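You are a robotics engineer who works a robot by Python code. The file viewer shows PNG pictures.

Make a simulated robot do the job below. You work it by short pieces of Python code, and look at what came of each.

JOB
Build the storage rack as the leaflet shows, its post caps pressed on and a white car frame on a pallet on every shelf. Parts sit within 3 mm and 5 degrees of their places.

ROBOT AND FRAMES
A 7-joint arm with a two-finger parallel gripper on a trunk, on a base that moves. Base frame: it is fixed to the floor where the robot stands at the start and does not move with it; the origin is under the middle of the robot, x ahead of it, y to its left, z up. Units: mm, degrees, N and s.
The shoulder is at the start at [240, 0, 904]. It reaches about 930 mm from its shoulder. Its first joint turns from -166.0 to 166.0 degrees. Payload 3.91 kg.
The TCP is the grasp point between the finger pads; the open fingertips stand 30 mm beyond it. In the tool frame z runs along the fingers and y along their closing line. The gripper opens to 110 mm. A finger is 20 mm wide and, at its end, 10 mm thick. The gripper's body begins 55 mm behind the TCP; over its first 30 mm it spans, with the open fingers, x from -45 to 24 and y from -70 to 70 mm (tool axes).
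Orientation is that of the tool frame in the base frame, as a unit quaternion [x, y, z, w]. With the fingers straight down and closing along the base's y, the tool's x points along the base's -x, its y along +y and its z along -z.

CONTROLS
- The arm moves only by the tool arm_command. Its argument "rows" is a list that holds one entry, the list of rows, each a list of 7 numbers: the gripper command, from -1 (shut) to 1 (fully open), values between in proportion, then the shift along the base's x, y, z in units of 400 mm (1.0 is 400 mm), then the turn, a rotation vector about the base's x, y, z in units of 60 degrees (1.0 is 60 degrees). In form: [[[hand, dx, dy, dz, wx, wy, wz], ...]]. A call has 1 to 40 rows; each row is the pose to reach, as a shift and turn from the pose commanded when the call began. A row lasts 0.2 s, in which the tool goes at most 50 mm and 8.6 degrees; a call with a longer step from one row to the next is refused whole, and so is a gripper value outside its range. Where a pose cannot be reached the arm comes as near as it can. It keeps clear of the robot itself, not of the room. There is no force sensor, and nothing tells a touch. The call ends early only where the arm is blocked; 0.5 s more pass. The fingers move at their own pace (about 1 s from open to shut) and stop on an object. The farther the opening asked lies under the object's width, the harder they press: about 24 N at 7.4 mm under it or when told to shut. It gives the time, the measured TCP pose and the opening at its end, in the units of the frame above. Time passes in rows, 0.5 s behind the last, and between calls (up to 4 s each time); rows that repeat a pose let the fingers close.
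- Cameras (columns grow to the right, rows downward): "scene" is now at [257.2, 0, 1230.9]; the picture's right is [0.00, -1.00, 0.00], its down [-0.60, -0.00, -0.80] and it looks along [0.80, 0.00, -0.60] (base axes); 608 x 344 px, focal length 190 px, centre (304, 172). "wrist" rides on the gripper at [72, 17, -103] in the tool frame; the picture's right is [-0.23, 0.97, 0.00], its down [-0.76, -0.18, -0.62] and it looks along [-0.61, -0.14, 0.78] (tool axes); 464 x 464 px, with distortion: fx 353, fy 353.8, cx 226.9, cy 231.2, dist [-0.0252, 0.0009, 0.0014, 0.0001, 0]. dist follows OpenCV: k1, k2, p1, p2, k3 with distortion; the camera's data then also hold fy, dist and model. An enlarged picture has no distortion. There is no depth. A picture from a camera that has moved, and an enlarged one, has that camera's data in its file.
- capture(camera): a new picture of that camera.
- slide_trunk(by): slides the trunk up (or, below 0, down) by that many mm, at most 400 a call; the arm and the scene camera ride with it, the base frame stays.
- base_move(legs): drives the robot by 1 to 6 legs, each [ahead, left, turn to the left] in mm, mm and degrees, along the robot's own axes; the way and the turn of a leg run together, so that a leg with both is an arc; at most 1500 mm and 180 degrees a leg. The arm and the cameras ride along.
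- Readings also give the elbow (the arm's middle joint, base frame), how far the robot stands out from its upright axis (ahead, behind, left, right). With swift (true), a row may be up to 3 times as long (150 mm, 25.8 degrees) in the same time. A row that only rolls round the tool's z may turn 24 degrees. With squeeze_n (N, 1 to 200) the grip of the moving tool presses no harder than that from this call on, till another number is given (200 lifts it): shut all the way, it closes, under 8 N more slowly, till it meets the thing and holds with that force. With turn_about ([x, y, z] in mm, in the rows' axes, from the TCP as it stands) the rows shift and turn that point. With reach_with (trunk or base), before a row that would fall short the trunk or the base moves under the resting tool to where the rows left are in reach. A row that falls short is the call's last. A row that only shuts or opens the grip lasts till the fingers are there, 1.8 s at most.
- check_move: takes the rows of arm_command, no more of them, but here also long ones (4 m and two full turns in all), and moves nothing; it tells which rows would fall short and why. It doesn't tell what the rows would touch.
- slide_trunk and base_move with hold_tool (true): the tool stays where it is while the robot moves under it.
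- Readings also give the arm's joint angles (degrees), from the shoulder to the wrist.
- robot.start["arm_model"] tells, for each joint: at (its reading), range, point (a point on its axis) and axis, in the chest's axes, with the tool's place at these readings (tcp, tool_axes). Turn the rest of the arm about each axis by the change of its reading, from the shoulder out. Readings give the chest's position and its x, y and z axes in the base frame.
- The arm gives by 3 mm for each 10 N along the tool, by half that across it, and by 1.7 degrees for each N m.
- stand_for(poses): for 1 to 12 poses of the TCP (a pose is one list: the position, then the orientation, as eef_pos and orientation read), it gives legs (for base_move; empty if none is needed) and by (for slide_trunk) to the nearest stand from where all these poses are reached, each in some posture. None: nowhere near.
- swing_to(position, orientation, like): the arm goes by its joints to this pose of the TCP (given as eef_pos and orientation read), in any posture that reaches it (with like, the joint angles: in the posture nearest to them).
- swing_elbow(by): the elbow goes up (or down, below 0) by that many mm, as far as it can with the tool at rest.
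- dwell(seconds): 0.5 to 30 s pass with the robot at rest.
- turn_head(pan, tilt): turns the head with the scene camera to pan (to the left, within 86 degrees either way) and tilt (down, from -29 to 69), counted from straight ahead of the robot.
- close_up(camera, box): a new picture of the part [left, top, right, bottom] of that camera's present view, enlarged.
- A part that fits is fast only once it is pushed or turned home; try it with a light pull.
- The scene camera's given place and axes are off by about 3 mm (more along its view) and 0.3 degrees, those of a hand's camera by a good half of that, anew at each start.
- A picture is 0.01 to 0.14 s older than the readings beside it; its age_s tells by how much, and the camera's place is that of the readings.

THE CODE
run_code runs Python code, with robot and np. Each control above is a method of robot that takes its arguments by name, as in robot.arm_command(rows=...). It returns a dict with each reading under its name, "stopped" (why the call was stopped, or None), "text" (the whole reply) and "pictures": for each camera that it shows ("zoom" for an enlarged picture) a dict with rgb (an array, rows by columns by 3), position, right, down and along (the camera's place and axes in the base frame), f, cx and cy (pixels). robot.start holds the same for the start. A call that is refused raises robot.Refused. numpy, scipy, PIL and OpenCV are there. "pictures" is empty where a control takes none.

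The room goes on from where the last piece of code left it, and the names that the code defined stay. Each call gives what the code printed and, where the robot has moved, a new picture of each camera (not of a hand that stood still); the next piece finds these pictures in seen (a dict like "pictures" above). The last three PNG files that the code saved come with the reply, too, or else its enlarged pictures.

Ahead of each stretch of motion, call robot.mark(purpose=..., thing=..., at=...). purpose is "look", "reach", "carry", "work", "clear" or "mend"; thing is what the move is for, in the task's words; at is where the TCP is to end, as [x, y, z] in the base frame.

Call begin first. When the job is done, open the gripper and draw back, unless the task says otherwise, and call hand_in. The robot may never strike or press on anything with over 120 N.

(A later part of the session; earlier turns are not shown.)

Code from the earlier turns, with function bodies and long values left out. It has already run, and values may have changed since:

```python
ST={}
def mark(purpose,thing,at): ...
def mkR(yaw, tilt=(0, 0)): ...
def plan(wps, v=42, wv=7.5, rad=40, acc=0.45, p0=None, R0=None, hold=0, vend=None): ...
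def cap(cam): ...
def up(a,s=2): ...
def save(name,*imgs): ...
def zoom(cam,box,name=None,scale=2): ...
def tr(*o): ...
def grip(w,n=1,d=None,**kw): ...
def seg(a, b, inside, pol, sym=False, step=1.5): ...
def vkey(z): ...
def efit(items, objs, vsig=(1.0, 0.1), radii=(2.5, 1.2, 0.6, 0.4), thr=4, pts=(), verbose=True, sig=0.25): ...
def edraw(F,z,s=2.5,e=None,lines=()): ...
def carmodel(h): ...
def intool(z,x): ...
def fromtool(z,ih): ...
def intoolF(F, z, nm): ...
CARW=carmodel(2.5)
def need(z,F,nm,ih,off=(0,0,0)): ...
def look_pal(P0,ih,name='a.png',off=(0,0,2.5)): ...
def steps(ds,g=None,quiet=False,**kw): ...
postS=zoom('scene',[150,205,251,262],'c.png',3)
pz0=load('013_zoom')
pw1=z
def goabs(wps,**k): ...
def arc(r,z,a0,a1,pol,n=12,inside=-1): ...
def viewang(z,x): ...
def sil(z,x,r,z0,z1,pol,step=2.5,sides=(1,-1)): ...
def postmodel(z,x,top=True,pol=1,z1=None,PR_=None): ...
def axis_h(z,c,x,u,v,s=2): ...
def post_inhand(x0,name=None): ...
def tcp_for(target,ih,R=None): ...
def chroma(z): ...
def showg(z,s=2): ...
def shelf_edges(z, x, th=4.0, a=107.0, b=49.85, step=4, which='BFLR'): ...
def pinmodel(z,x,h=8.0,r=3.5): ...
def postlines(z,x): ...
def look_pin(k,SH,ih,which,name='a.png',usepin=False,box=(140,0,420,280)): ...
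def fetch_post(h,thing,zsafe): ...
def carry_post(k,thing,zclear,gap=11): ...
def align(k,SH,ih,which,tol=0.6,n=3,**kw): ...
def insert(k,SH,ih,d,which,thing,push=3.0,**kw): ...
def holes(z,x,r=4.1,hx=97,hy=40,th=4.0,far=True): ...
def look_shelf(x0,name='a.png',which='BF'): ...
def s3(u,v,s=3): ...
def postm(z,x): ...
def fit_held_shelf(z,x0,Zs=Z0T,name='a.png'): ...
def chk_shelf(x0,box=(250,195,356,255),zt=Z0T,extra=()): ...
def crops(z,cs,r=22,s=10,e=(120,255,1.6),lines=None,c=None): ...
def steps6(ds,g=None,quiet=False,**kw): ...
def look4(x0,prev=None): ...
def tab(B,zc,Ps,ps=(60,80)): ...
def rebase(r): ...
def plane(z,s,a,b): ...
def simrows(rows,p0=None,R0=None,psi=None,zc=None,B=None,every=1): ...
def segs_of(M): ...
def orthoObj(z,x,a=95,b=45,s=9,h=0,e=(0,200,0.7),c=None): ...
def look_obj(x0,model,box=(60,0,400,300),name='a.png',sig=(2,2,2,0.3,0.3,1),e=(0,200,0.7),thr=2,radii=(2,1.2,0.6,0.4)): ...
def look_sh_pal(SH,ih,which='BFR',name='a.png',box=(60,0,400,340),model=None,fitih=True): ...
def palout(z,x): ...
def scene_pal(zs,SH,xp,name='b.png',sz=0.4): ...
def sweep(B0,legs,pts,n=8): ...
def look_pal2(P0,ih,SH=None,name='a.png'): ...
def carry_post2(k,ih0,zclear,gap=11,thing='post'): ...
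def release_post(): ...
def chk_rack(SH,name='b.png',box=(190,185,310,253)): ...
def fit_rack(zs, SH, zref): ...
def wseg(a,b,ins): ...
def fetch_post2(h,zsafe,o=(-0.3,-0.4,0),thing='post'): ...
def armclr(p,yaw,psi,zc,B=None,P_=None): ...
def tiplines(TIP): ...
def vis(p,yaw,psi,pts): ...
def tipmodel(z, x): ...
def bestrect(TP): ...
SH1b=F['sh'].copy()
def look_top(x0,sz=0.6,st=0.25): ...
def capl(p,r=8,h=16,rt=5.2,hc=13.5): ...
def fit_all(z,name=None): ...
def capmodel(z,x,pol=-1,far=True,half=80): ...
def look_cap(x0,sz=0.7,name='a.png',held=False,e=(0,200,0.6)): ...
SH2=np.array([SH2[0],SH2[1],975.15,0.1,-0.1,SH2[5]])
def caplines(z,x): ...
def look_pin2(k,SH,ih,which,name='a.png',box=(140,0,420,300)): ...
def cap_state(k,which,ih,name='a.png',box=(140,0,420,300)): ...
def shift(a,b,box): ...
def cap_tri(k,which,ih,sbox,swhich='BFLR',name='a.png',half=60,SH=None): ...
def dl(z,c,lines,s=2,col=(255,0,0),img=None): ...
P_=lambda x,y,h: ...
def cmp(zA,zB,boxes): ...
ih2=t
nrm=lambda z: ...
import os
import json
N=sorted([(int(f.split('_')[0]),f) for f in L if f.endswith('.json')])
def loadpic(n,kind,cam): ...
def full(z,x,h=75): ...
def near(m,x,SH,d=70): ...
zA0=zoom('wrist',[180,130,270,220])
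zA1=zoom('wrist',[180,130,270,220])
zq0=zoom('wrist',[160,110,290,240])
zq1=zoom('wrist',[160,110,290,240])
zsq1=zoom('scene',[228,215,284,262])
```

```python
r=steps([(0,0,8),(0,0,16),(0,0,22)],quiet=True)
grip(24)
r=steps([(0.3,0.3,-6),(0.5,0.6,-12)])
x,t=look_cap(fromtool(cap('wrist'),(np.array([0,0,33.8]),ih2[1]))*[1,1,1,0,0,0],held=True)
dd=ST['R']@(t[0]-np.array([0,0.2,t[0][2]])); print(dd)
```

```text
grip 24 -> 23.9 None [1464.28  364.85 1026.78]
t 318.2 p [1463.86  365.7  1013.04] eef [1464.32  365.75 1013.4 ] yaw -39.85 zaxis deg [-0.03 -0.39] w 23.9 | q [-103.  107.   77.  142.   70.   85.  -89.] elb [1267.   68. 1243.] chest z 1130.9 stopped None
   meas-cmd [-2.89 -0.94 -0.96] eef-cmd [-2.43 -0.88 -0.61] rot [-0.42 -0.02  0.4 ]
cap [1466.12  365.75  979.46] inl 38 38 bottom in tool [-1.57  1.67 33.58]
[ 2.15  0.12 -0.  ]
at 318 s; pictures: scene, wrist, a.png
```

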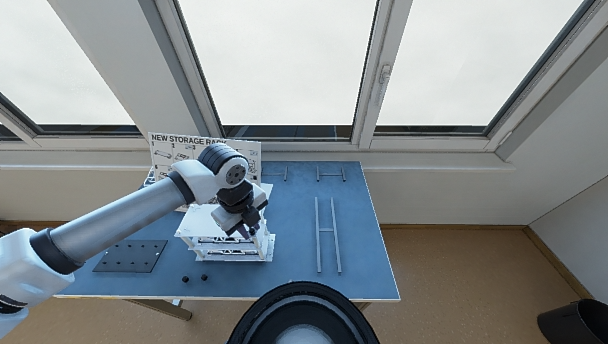

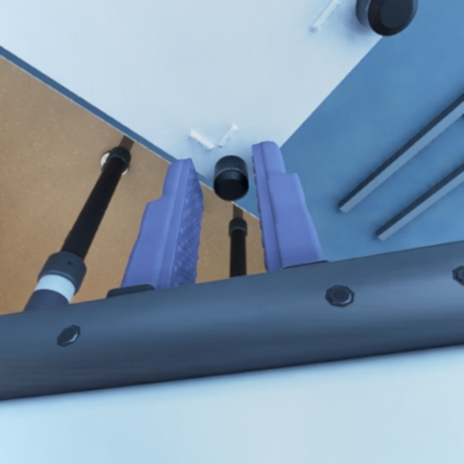

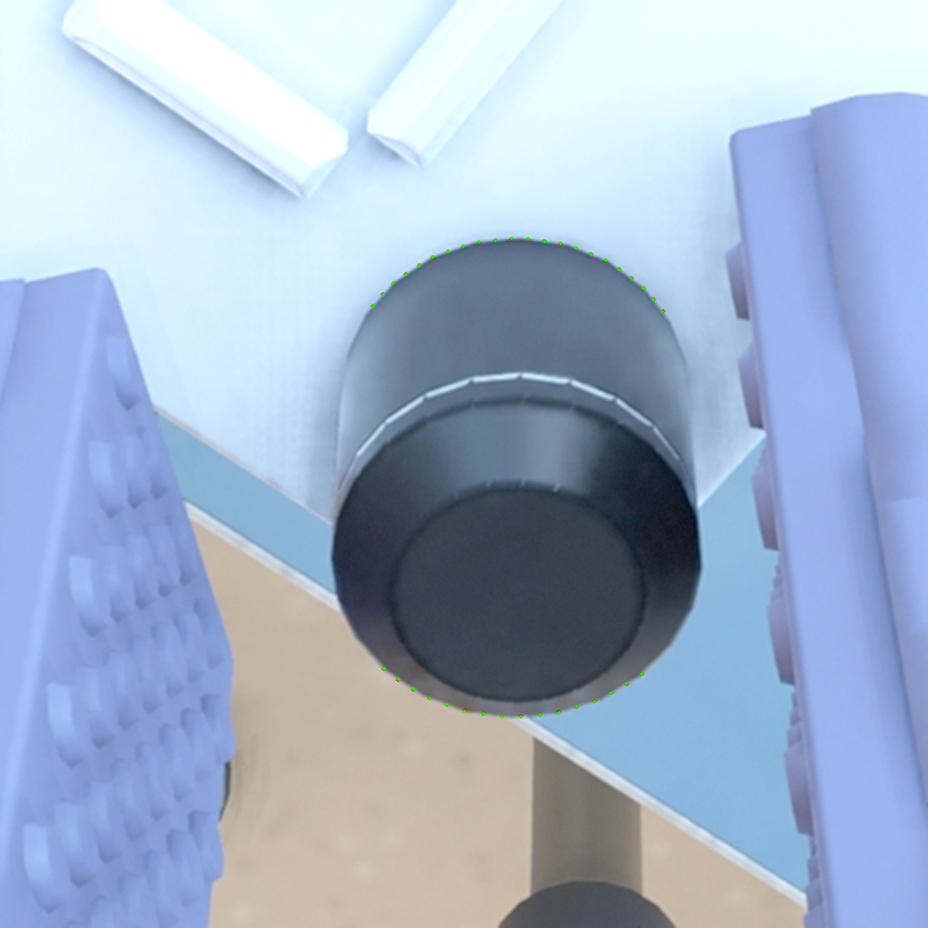

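```python
grip(0,d=(1.7,0.1,0))
x,t=look_cap(fromtool(cap('wrist'),(np.array([0,0.2,33.6]),ih2[1]))*[1,1,1,0,0,0],held=True,name=None); ih2=t
d3,F=cap_tri('FR','FR',ih2,[172,192,280,262],swhich='FL',name=None)
zA=zoom('wrist',(140,0,420,300)); zsA=zoom('scene',[228,215,284,262])
r=steps([(0,0,1.7),(0,0,1.7)])
zB=zoom('wrist',(140,0,420,300))
cmp(zA,zB,dict(locator=(160,370,335,465),cap=(255,470,335,620),H=(620,560,820,760)))
d3,F=cap_tri('FR','FR',ih2,[172,192,280,262],swhich='FL',name=None)
zsB=zoom('scene',[228,215,284,262]); save('b.png',up(np.clip(128+4*(nrm(zsB)-nrm(zsA)),0,255).astype(np.uint8),2))
```

```text
grip 0 -> 14.1 None [1467.03  367.77 1014.43]
cap [1466.41  368.55  980.03] inl 37 38 bottom in tool [ 1.06  0.38 34.39]
tri need [ 1.43 -3.74 -6.44] ['38/38', '60/60', '146/150', '21/23']
t 319.5 p [1468.31  366.07 1015.04] eef [1467.89  365.52 1016.1 ] yaw -39.92 zaxis deg [-0.01 -0.28] w 14.0 | q [-103.  107.   77.  142.   69.   85.  -89.] elb [1267.   67. 1244.] chest z 1130.9 stopped None
   meas-cmd [-0.15 -0.67 -0.66] eef-cmd [-0.56 -1.22  0.39] rot [-0.31 -0.04  0.33]
locator (array([ 0.04, -1.97], dtype=float32), 0.978)
cap (array([0.05, 0.03], dtype=float32), 0.998)
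H (array([-0.52, -1.1 ], dtype=float32), 0.997)
tri need [-0.79 -0.65 -1.59] ['37/37', '59/61', '146/149', '24/24']
at 320 s; pictures: scene, wrist, a.png, b.png
```

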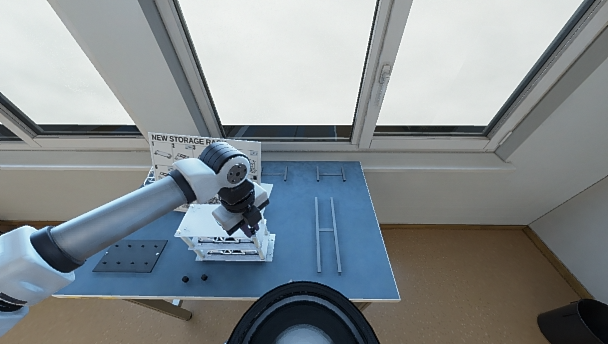

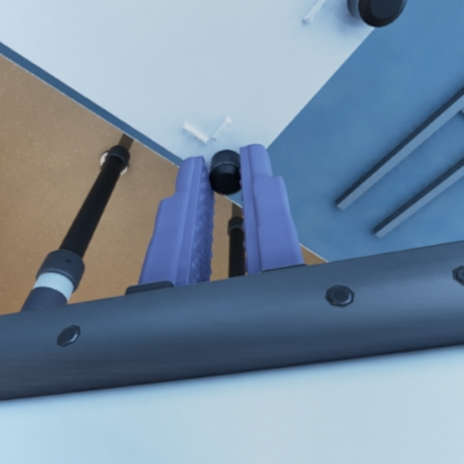

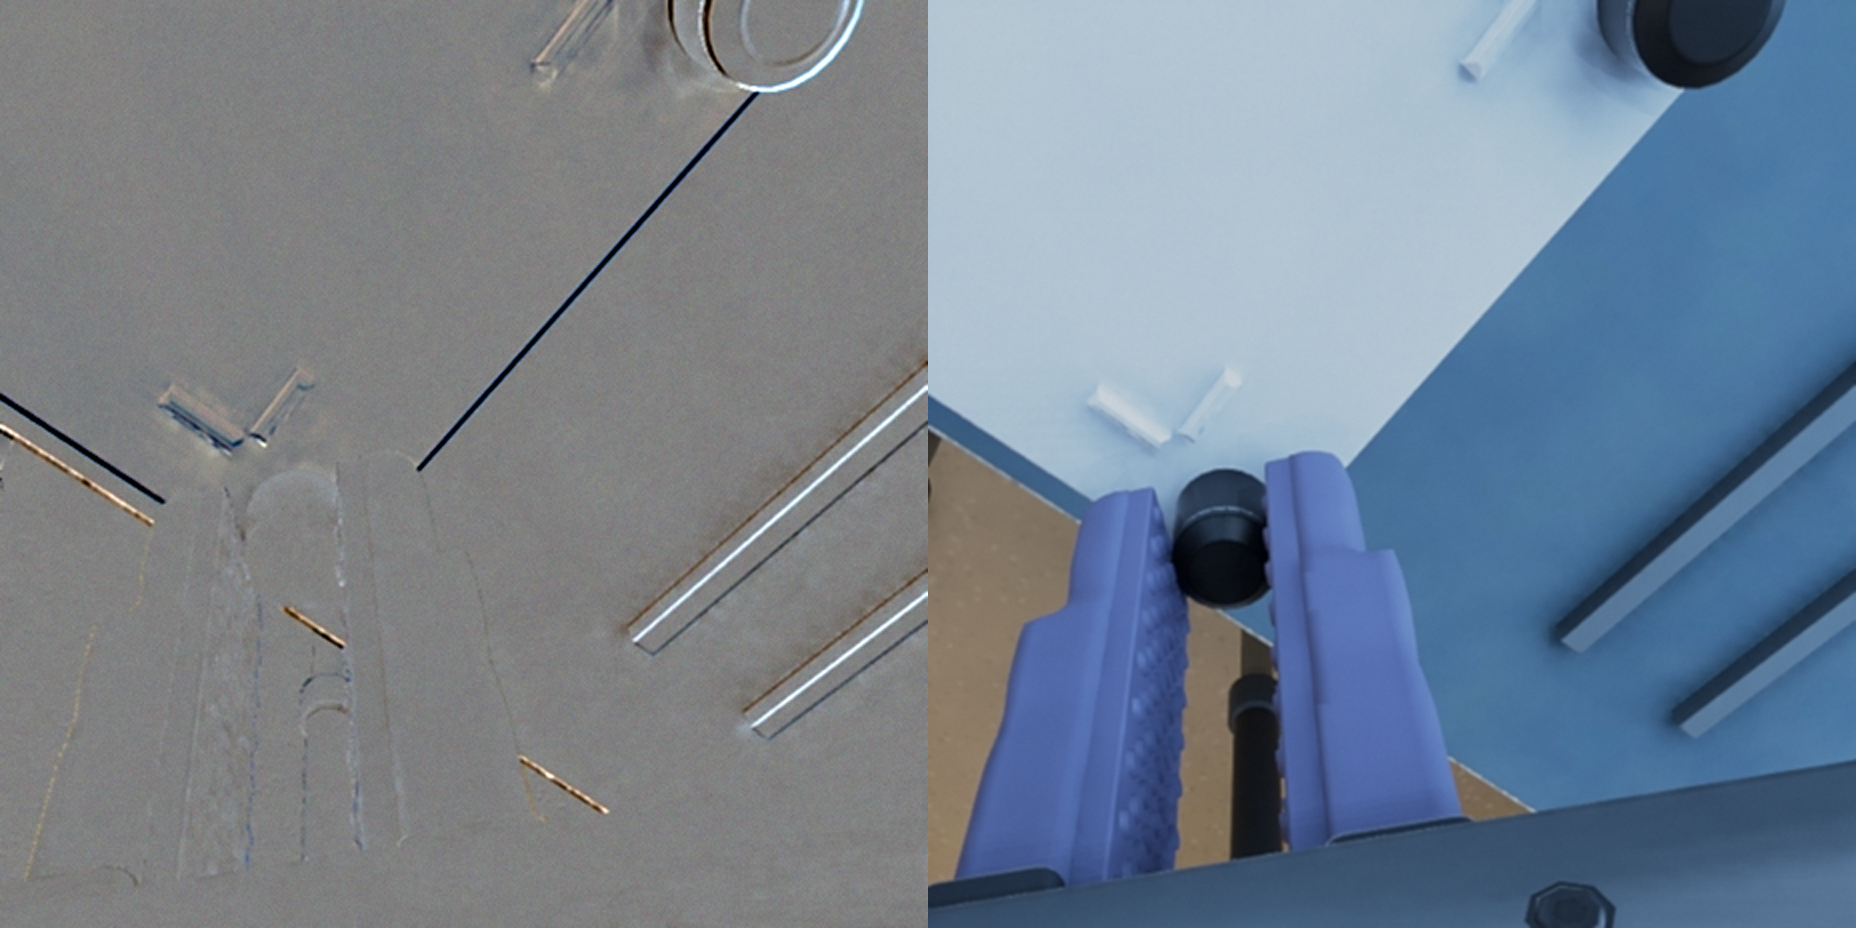

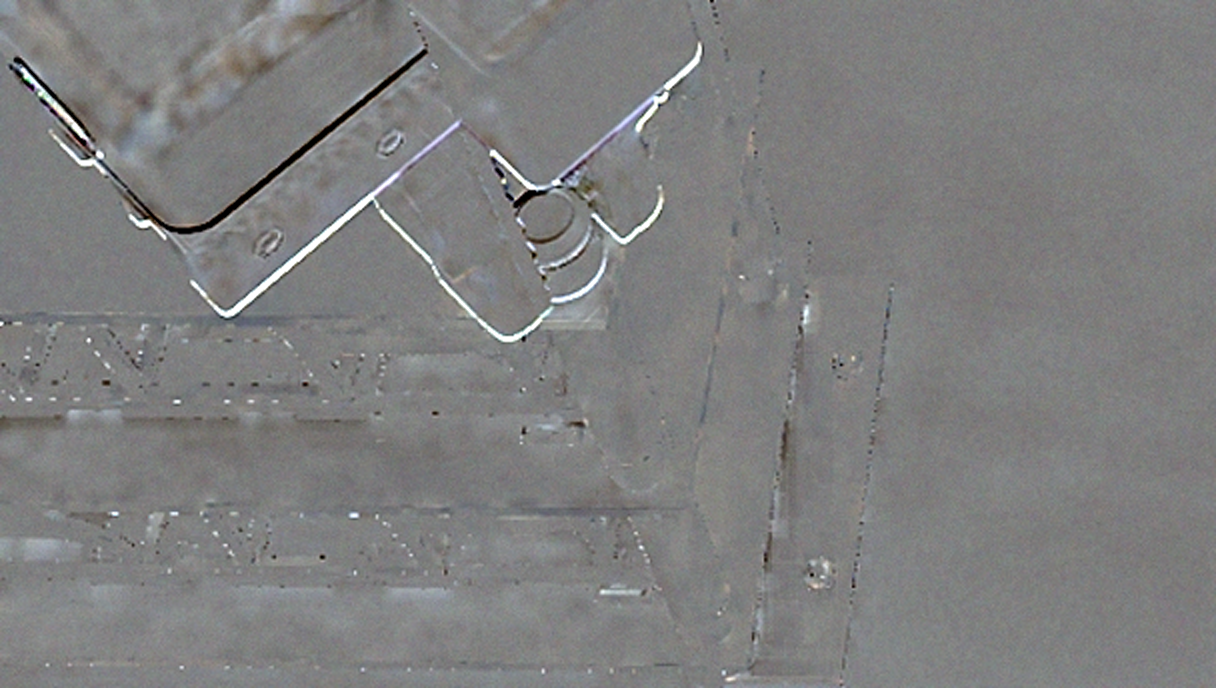

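```python
for n,f in N:
    if 715<=n<780:
        j=json.load(open('pics/'+f))
        if 'zoom' in f: print(n,np.round(j['position'],1),round(j['f']),round(j['cx']),round(j['cy']))
```

```text
717 [2024.6 -388.   937.3] 1814 236 511
721 [1532.5 -456.  1135.1] 537 149 359
723 [1532.5 -456.  1135.1] 1812 216 603
727 [1532.  -457.1 1126.5] 537 149 359
729 [1532.  -457.1 1126.5] 1812 226 557
735 [1532.8 -457.6 1115.9] 1814 231 511
736 [1532.8 -457.6 1115.9] 537 149 359
738 [1532.8 -457.6 1115.9] 1816 221 485
742 [1532.8 -457.6 1115.9] 1814 231 511
743 [1532.8 -457.6 1115.9] 537 149 359
745 [1532.8 -457.6 1115.9] 1816 221 485
751 [1530.7 -459.1 1114.2] 1814 231 511
752 [1530.7 -459.1 1114.2] 537 149 359
754 [1530.7 -459.1 1114.2] 1814 236 485
756 [1530.7 -459.1 1114.2] 537 149 359
761 [1532.6 -458.  1116.8] 1814 231 511
762 [1532.6 -458.  1116.8] 537 149 359
764 [1532.6 -458.  1116.8] 1816 221 490
766 [1532.6 -458.  1116.8] 537 149 359
773 [1531.8 -457.1 1113.9] 537 149 359
777 [1183.3 -214.1  968.3] 1809 262 675
779 [1427.5 -746.2 1442.1] 933 687 -98
at 320 s; pictures: none, as the robot has not moved
```

```python
A,B,C=[loadpic(n,'zoom','wrist') for n in (742,751,761)]
save('a.png',up(A['rgb'],2),up(B['rgb'],2)); save('b.png',up(B['rgb'],2),up(C['rgb'],2))
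for nm,b in dict(corner=(140,80,300,175),rim=(300,190,580,300),groove=(300,320,560,380),top=(330,600,580,700),fingerR=(600,80,850,300),fingerL=(20,200,220,400)).items():
    try: print(nm,shift(A,B,[v//2 for v in b]),shift(B,C,[v//2 for v in b]))
    except Exception as e: print(nm,'?')
```

```text
corner (array([-7.96,  3.79], dtype=float32), 0.999) (array([-0.59,  0.76], dtype=float32), 0.999)
rim (array([-0.58,  2.79], dtype=float32), 0.999) (array([-0.04,  0.33], dtype=float32), 0.999)
groove (array([0.39, 3.86], dtype=float32), 0.983) (array([-0.1 ,  0.38], dtype=float32), 0.972)
top (array([0.05, 3.93], dtype=float32), 0.998) (array([0.19, 0.31], dtype=float32), 0.989)
fingerR (array([ 1.4 , -0.19], dtype=float32), 0.989) (array([-1.2 ,  0.19], dtype=float32), 0.996)
fingerL (array([-1. ,  0.4], dtype=float32), 0.833) (array([-1.06,  0.18], dtype=float32), 0.942)
at 320 s; pictures: a.png, b.png
```

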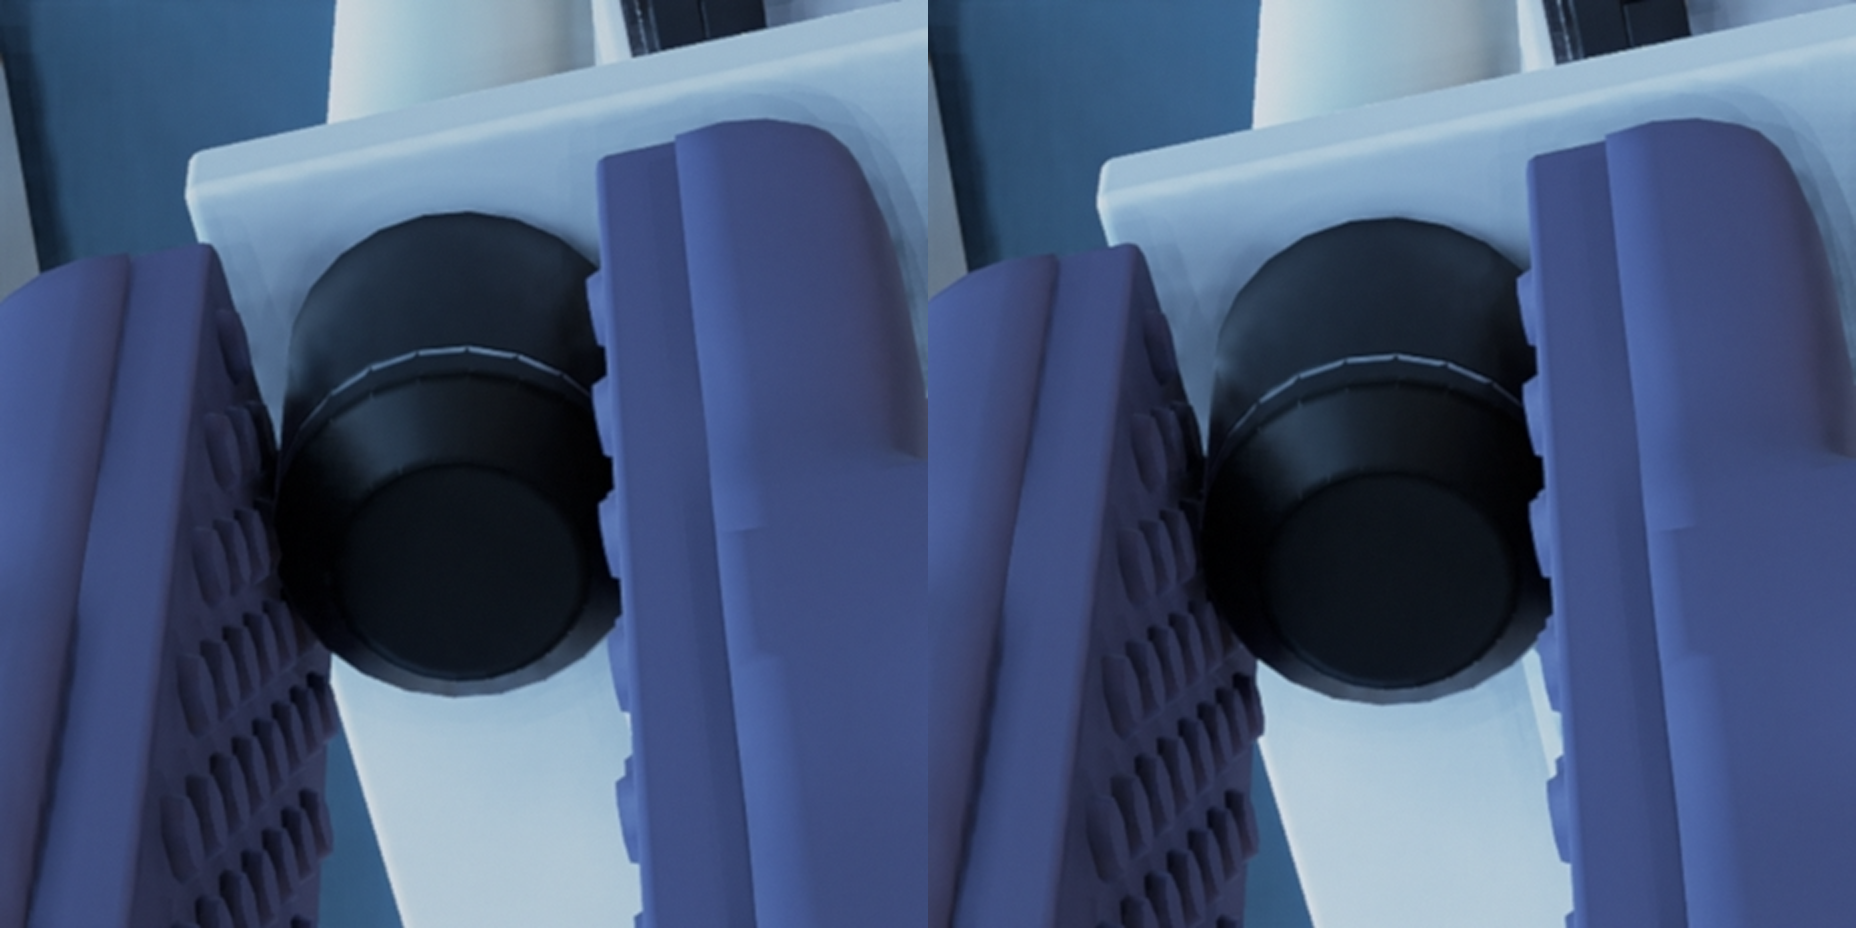

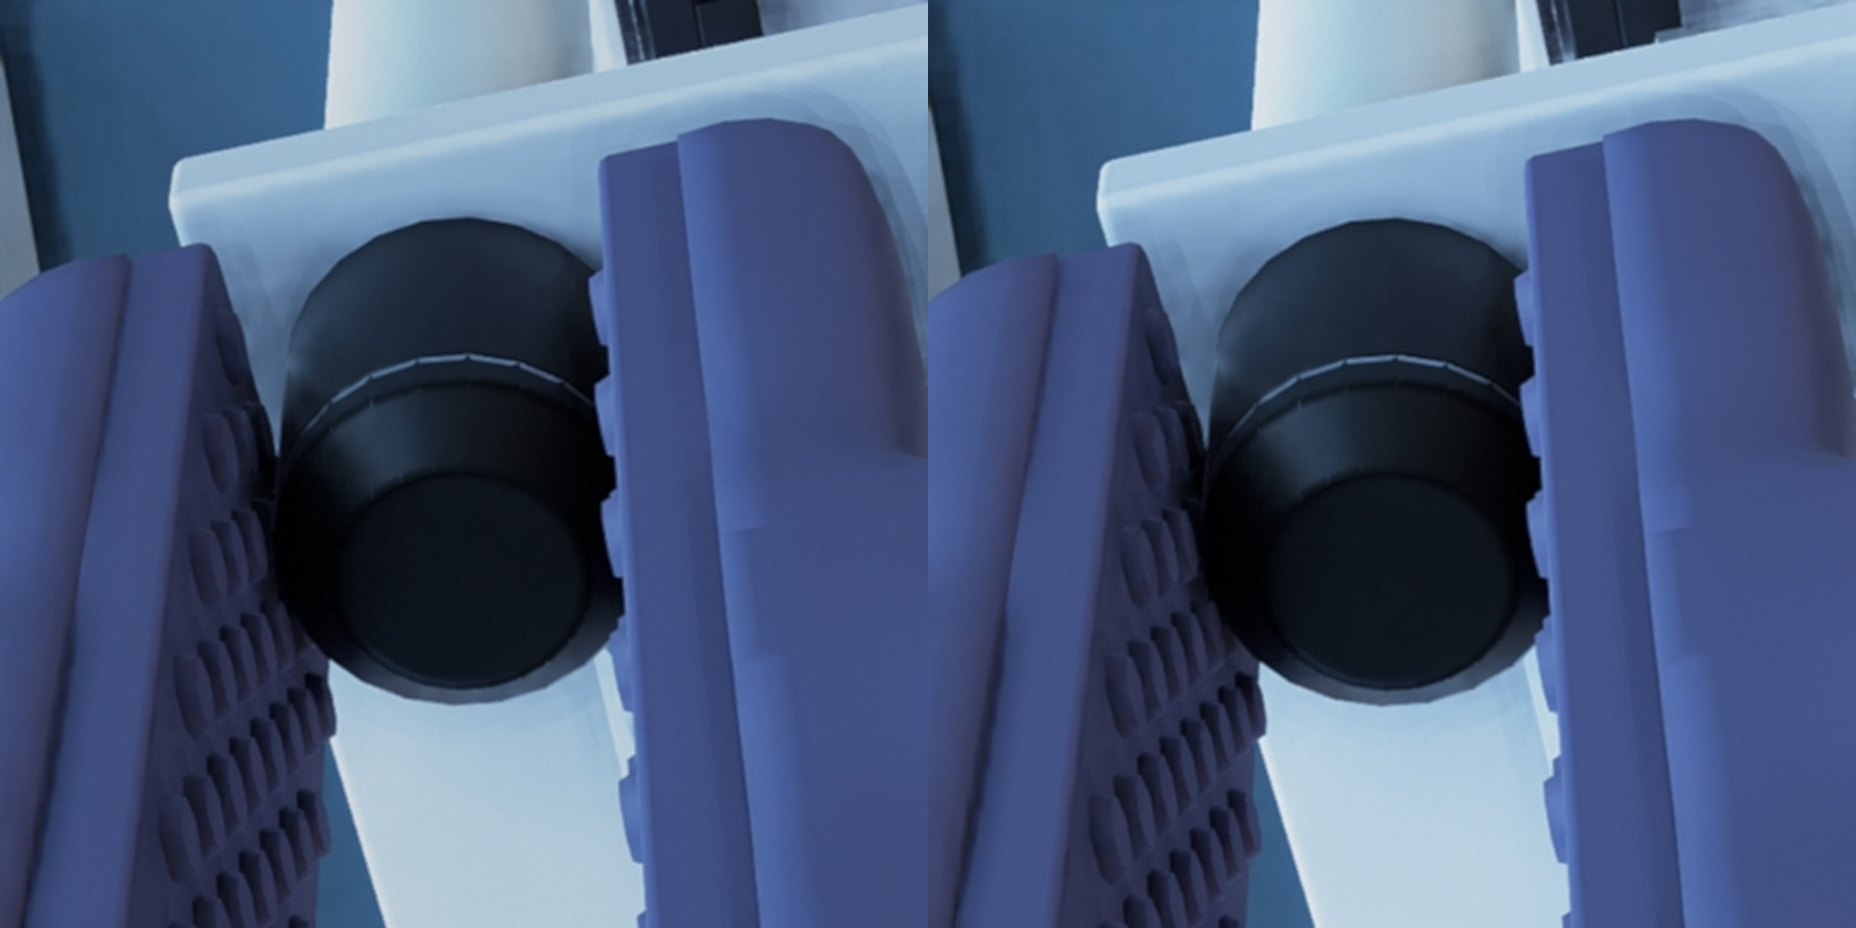

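```python
save('a.png',up(postS['rgb'],3)); save('b.png',up(loadpic(723,'zoom','wrist')['rgb'],2),up(pw1['rgb'],2)); save('c.png',up(pz0['rgb'],2) if pz0['rgb'].shape[1]<500 else up(pz0['rgb'],3))
```

```text
at 320 s; pictures: a.png, b.png, c.png
```

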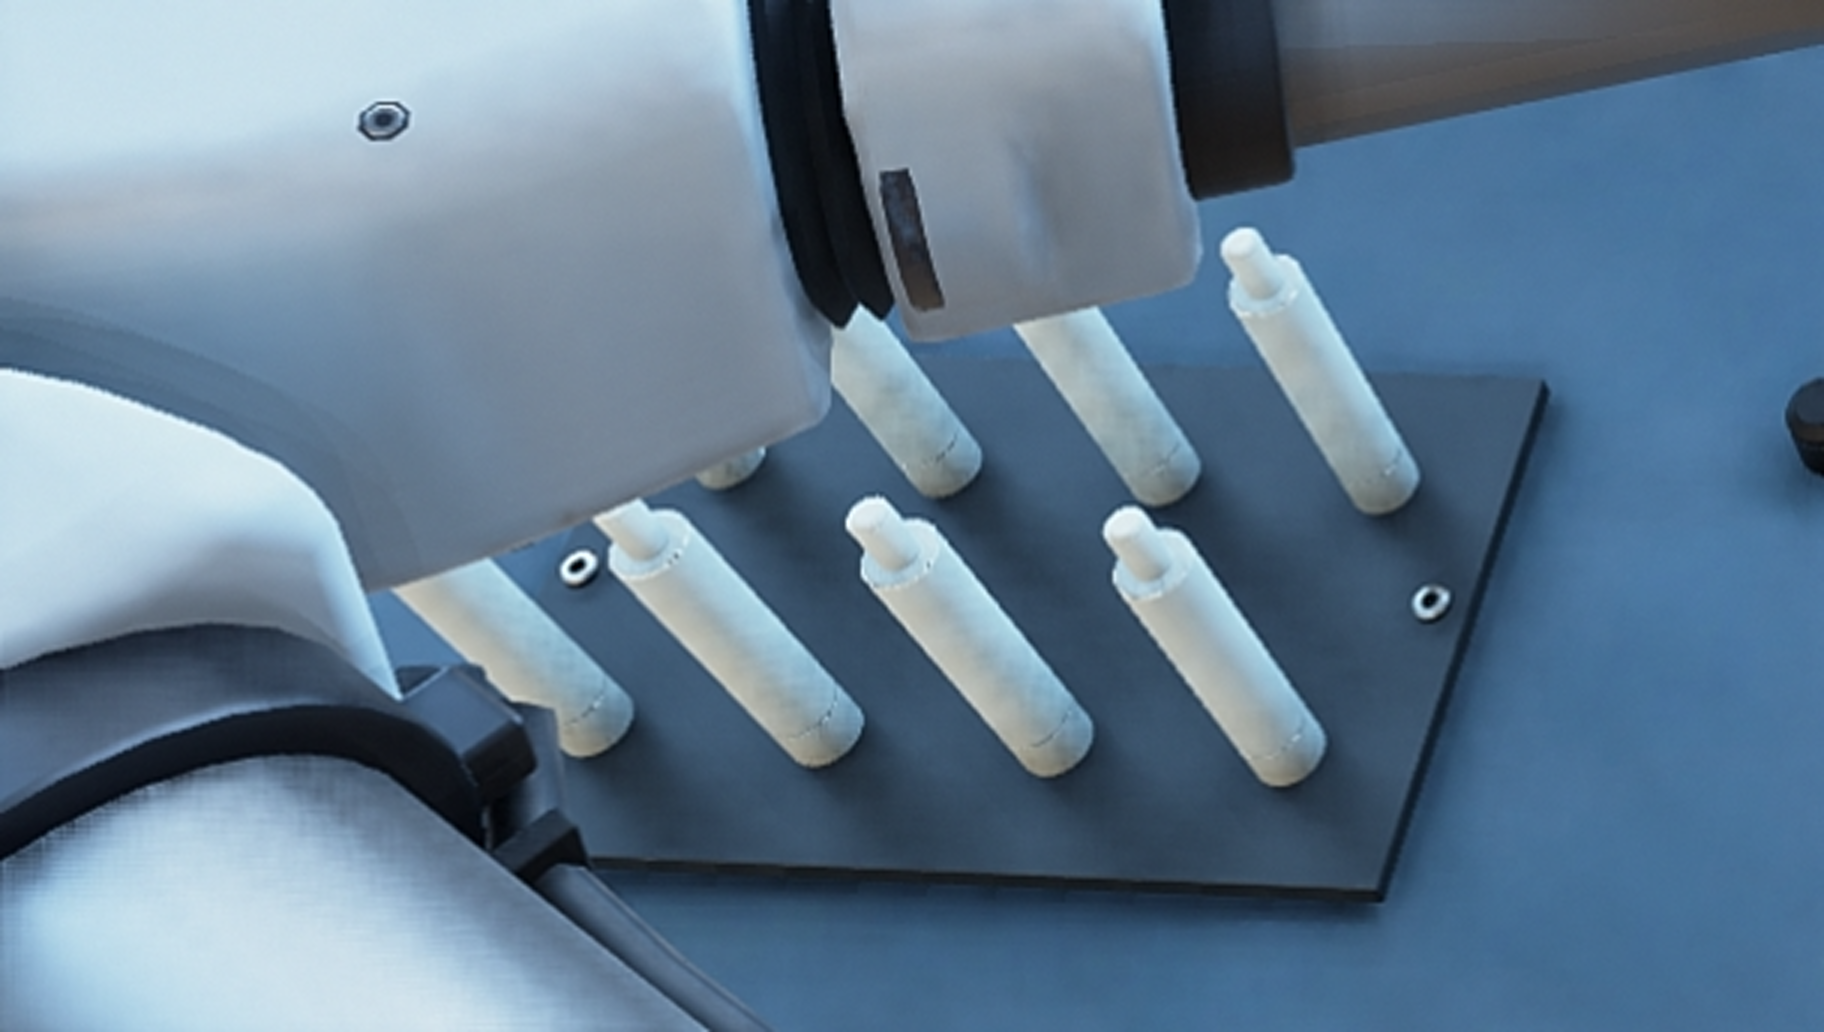

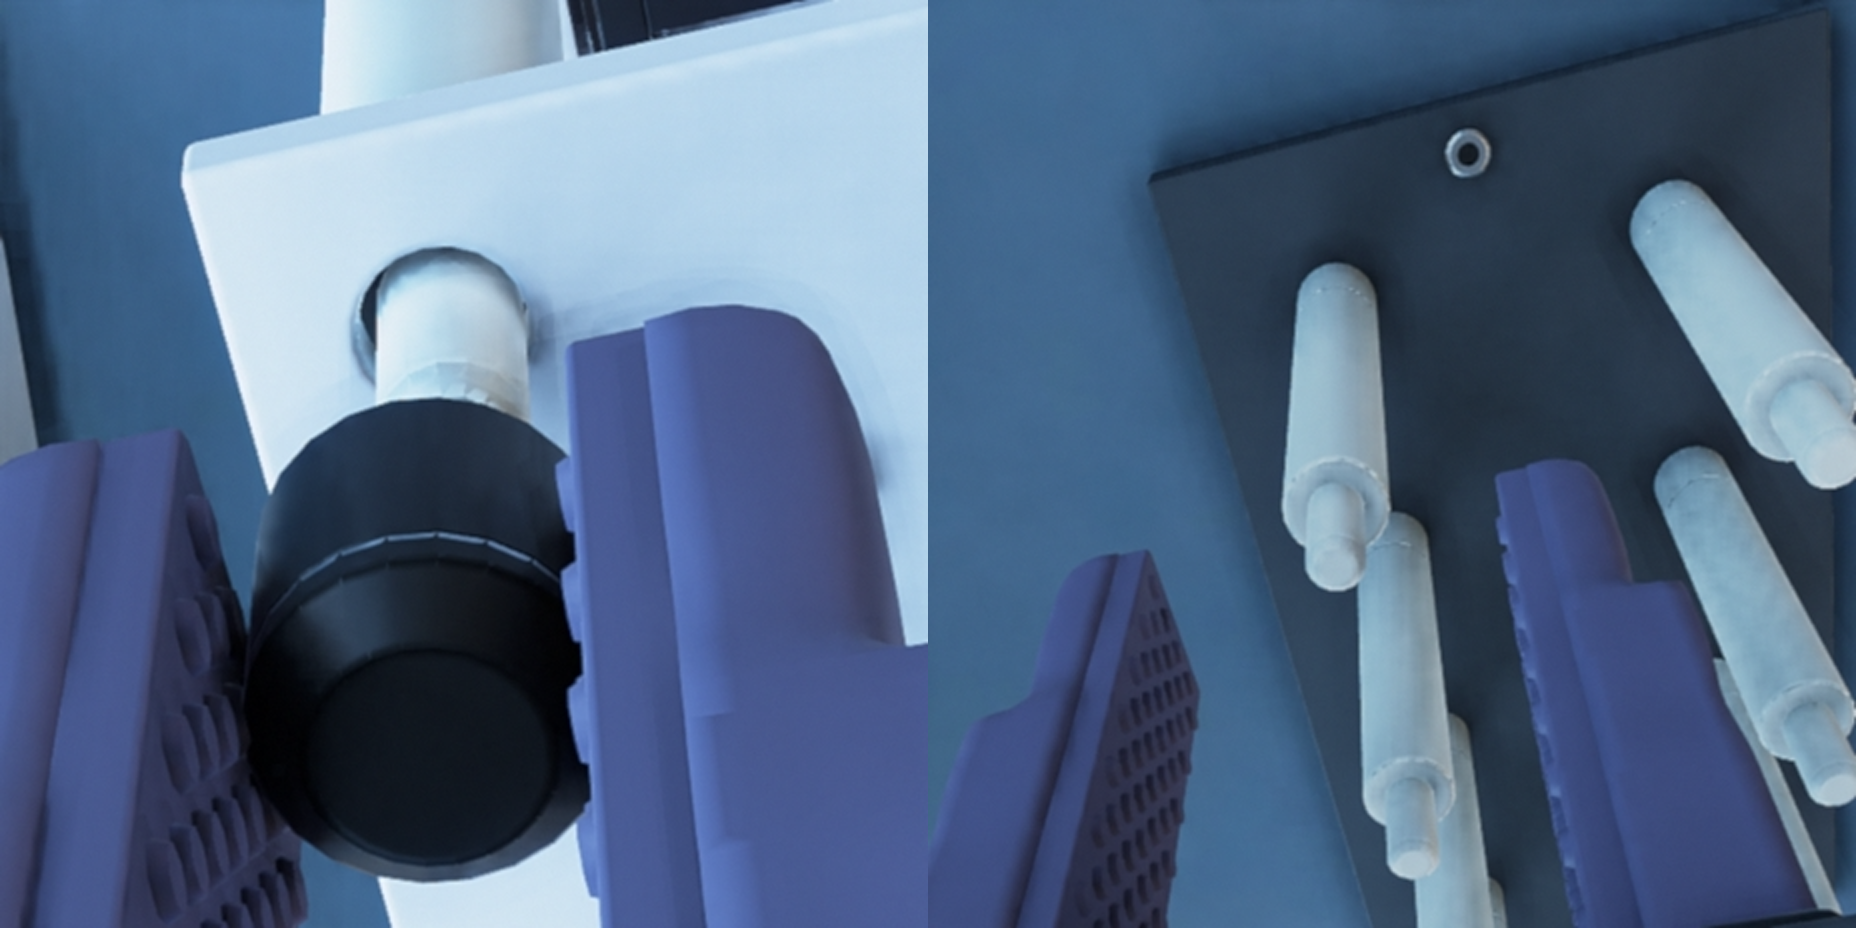

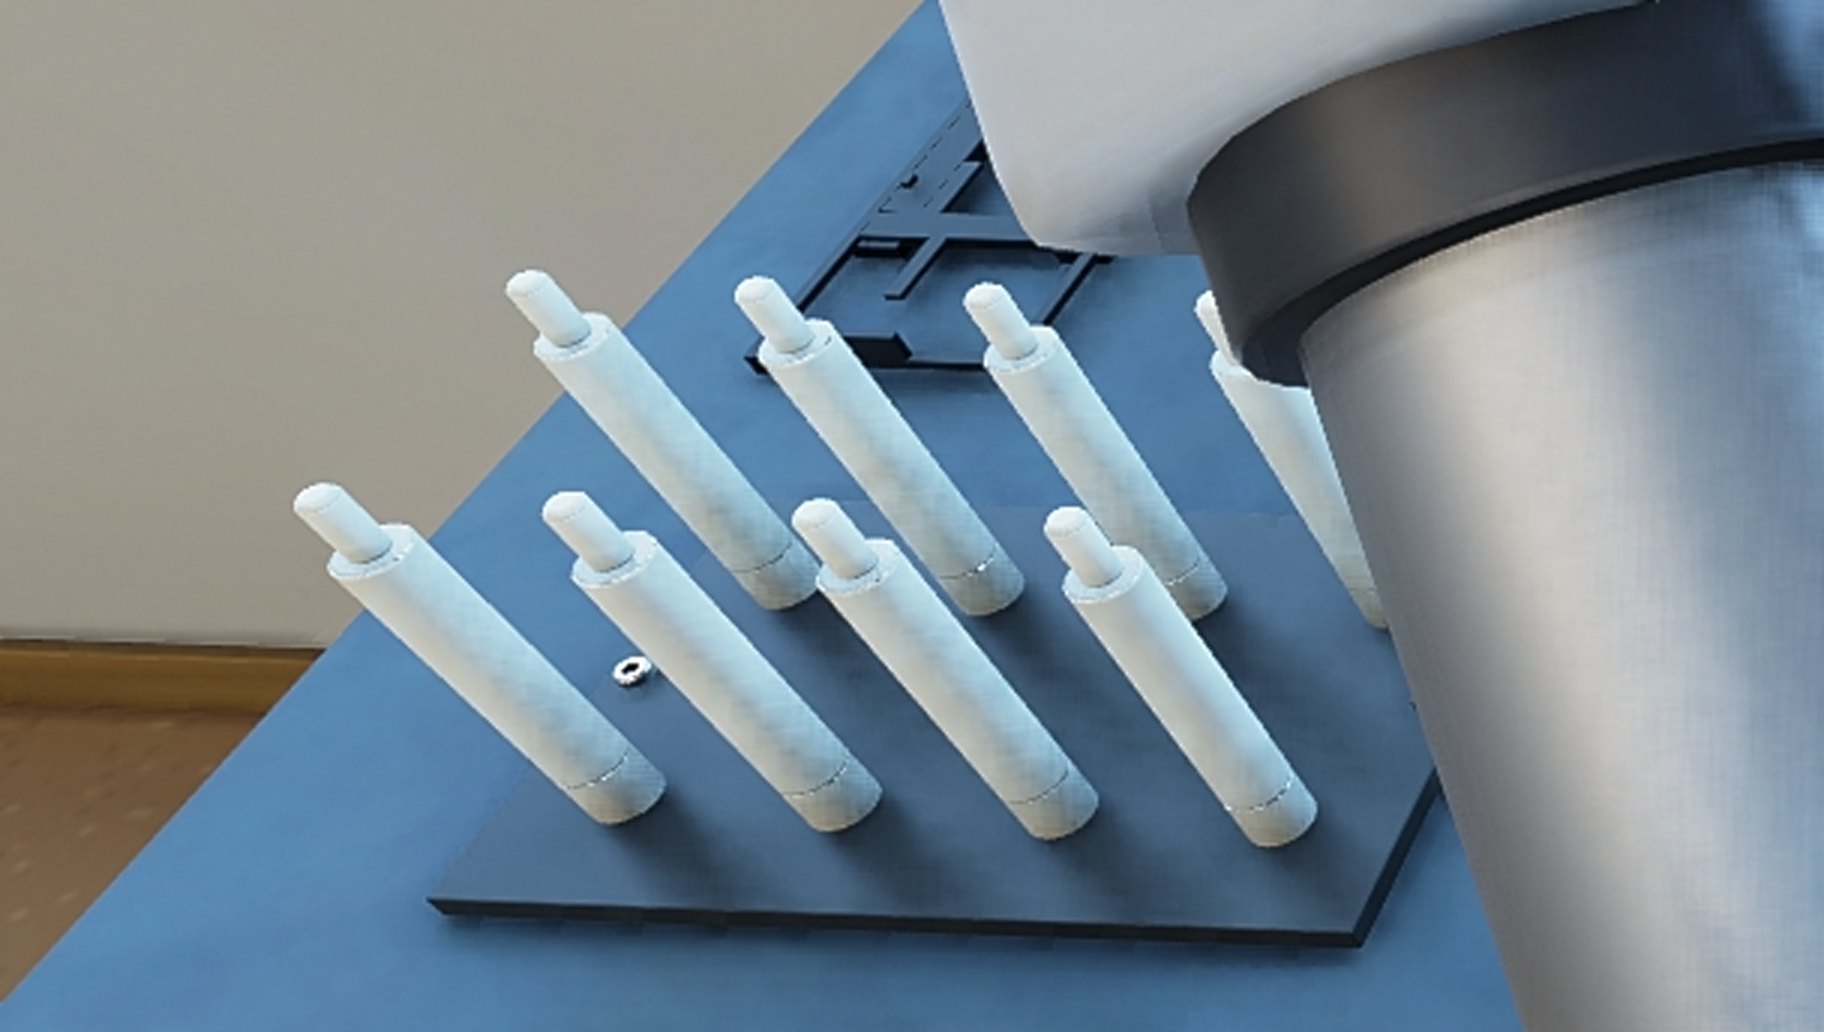

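```python
N=sorted([(int(f.split('_')[0]),f) for f in os.listdir('pics') if f.endswith('.json')])
for n in (721,743,773):
    z=loadpic(n,'zoom','wrist')
    F=efit([(z,'sh',shelf_edges(z,SH2,which='BFR',step=2)),(z,'s1',shelf_edges(z,SH1b,which='BFR',step=2))],{'sh':(SH2,[2,2,3,2,2,1]),'s1':(np.r_[SH1b[:2],894.85,0,0,0],[2,2,3,0.05,0.05,1])},vsig=(0.3,0.15),radii=(3,1.5,0.8,0.4),thr=2)
for n,f in N:
    if 988<=n<1004:
        j=json.load(open('pics/'+f))
        if 'zoom' in f: print(n,np.round(j['position'],1),round(j['f']),round(j['cx']),round(j['cy']))
print(np.array(CARW)[:,:3].min(0),np.array(CARW)[:,:3].max(0))
```

```text
sh [1370.66  406.28  978.2    -0.04   -0.11    0.08] sd [0.47 0.6  0.55 0.26 0.21 0.15]
s1 [1369.71  406.03  897.7    -0.      0.      0.07] sd [0.64 0.71 0.48 0.05 0.05 0.17]
 views [('wrist', [0.05, -0.04, 0.04, 0.05, 0.02, -0.03])]
 edges [('wrist', 'sh', '167/171/309', 0.02), ('wrist', 's1', '72/100/309', 0.1)] pts []
sh [1370.91  405.19  977.67    0.06   -0.12    0.18] sd [0.55 0.57 0.68 0.44 0.75 0.22]
s1 [1370.33  404.77  896.92   -0.     -0.      0.22] sd [0.57 0.68 0.47 0.05 0.05 0.16]
 views [('wrist', [0.0, -0.01, 0.05, -0.01, -0.02, 0.0])]
 edges [('wrist', 'sh', '115/115/309', 0.03), ('wrist', 's1', '86/94/309', 0.08)] pts []
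sh [1370.07  404.48  975.45   -0.01    0.25   -0.44] sd [0.97 0.58 0.78 0.67 1.56 0.31]
s1 [1370.29  404.96  896.05    0.     -0.     -0.07] sd [0.6  0.68 0.45 0.05 0.05 0.17]
 views [('wrist', [-0.02, -0.0, 0.02, -0.03, 0.01, 0.01])]
 edges [('wrist', 'sh', '112/114/309', 0.03), ('wrist', 's1', '80/95/309', 0.1)] pts []
992 [1428.8 -397.8 1156.5] 1816 232 506
993 [1428.8 -397.8 1156.5] 537 149 359
995 [1428.8 -397.8 1156.5] 1810 221 690
997 [1428.8 -397.8 1156.5] 1816 232 506
998 [1428.8 -397.8 1156.5] 537 149 359
999 [1427.4 -746.3 1444.6] 933 687 -98
1001 [1427.4 -746.3 1444.6] 3037 1184 -660
1003 [1427.4 -746.3 1444.6] 2968 1117 -750
[-30.7  -31.55  -2.5 ] [36.2  31.55  0.  ]
at 320 s; pictures: none, as the robot has not moved
```

```python
x,t=look_cap(fromtool(cap('wrist'),ih2)*[1,1,1,0,0,0],held=True,name=None,sz=0.7); print(t[0])
ih2=(np.array([t[0][0],t[0][1],t[0][2]]),ih2[1])
p0=ST['p'].copy()
pH=tcp_for(np.r_[1273.0,365.5,979+10+6],ih2,mkR(325)); print(pH)
wps=[(np.r_[p0[:2],1058],320,0),((pH[0]+3,pH[1],1058),325,0),(pH,325,0)]
rows=plan(wps,rad=[22,20],vend=8); print(len(rows)); simrows(rows,every=3)
mark('carry','post cap',(1273,365.5,1013))
r=goabs(wps,rad=[22,20],vend=8,check=True)
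d=cap_state('FL','FL',ih2)
save('b.png',up(zoom('scene',[160,192,230,250])['rgb'],2))
```

```text
cap [1467.81  366.72  980.32] inl 37 38 bottom in tool [ 0.9   0.32 34.72]
[ 0.9   0.32 34.72]
[1273.55  364.73 1029.72]
10
0 [1468.  366. 1024.] yaw -40 q [-103, 107, 75, 142, 68, 85, -89] elb [1267.   67. 1246.] arm clr 275 hand clr 178
3 [1388.  366. 1058.] yaw -38 q [-112, 109, 74, 133, 65, 88, -74] elb [1283.   19. 1259.] arm clr 299 hand clr 188
6 [1288.  365. 1057.] yaw -35 q [-115, 109, 80, 120, 68, 89, -60] elb [1287.    3. 1256.] arm clr 312 hand clr 200
9 [1274.  365. 1030.] yaw -35 q [-115, 108, 84, 119, 72, 87, -59] elb [1282.    3. 1243.] arm clr 300 hand clr 189
t 321.9 p [1275.21  365.68 1030.06] eef [1272.81  365.06 1031.1 ] yaw -34.60 zaxis deg [-0.02 -0.22] w 14.0 | q [-113.  101.   80.  119.   75.   93.  -61.] elb [1270.    3. 1208.] chest z 1130.7 stopped None
   meas-cmd [ 0.15  0.15 -0.86] eef-cmd [-2.24 -0.46  0.18] rot [-0.22 -0.04  0.65]
cap [1274.62  366.33  995.34] inl 37 38 bottom in tool [ 0.92  0.32 34.72]
inliers ['84/87'] need [ -0.97  -0.65 -20.08]
load [ 0.15  0.15 -0.86] [-2.24 -0.46  0.18] w 14.0
at 322 s; pictures: scene, wrist, a.png, b.png
```

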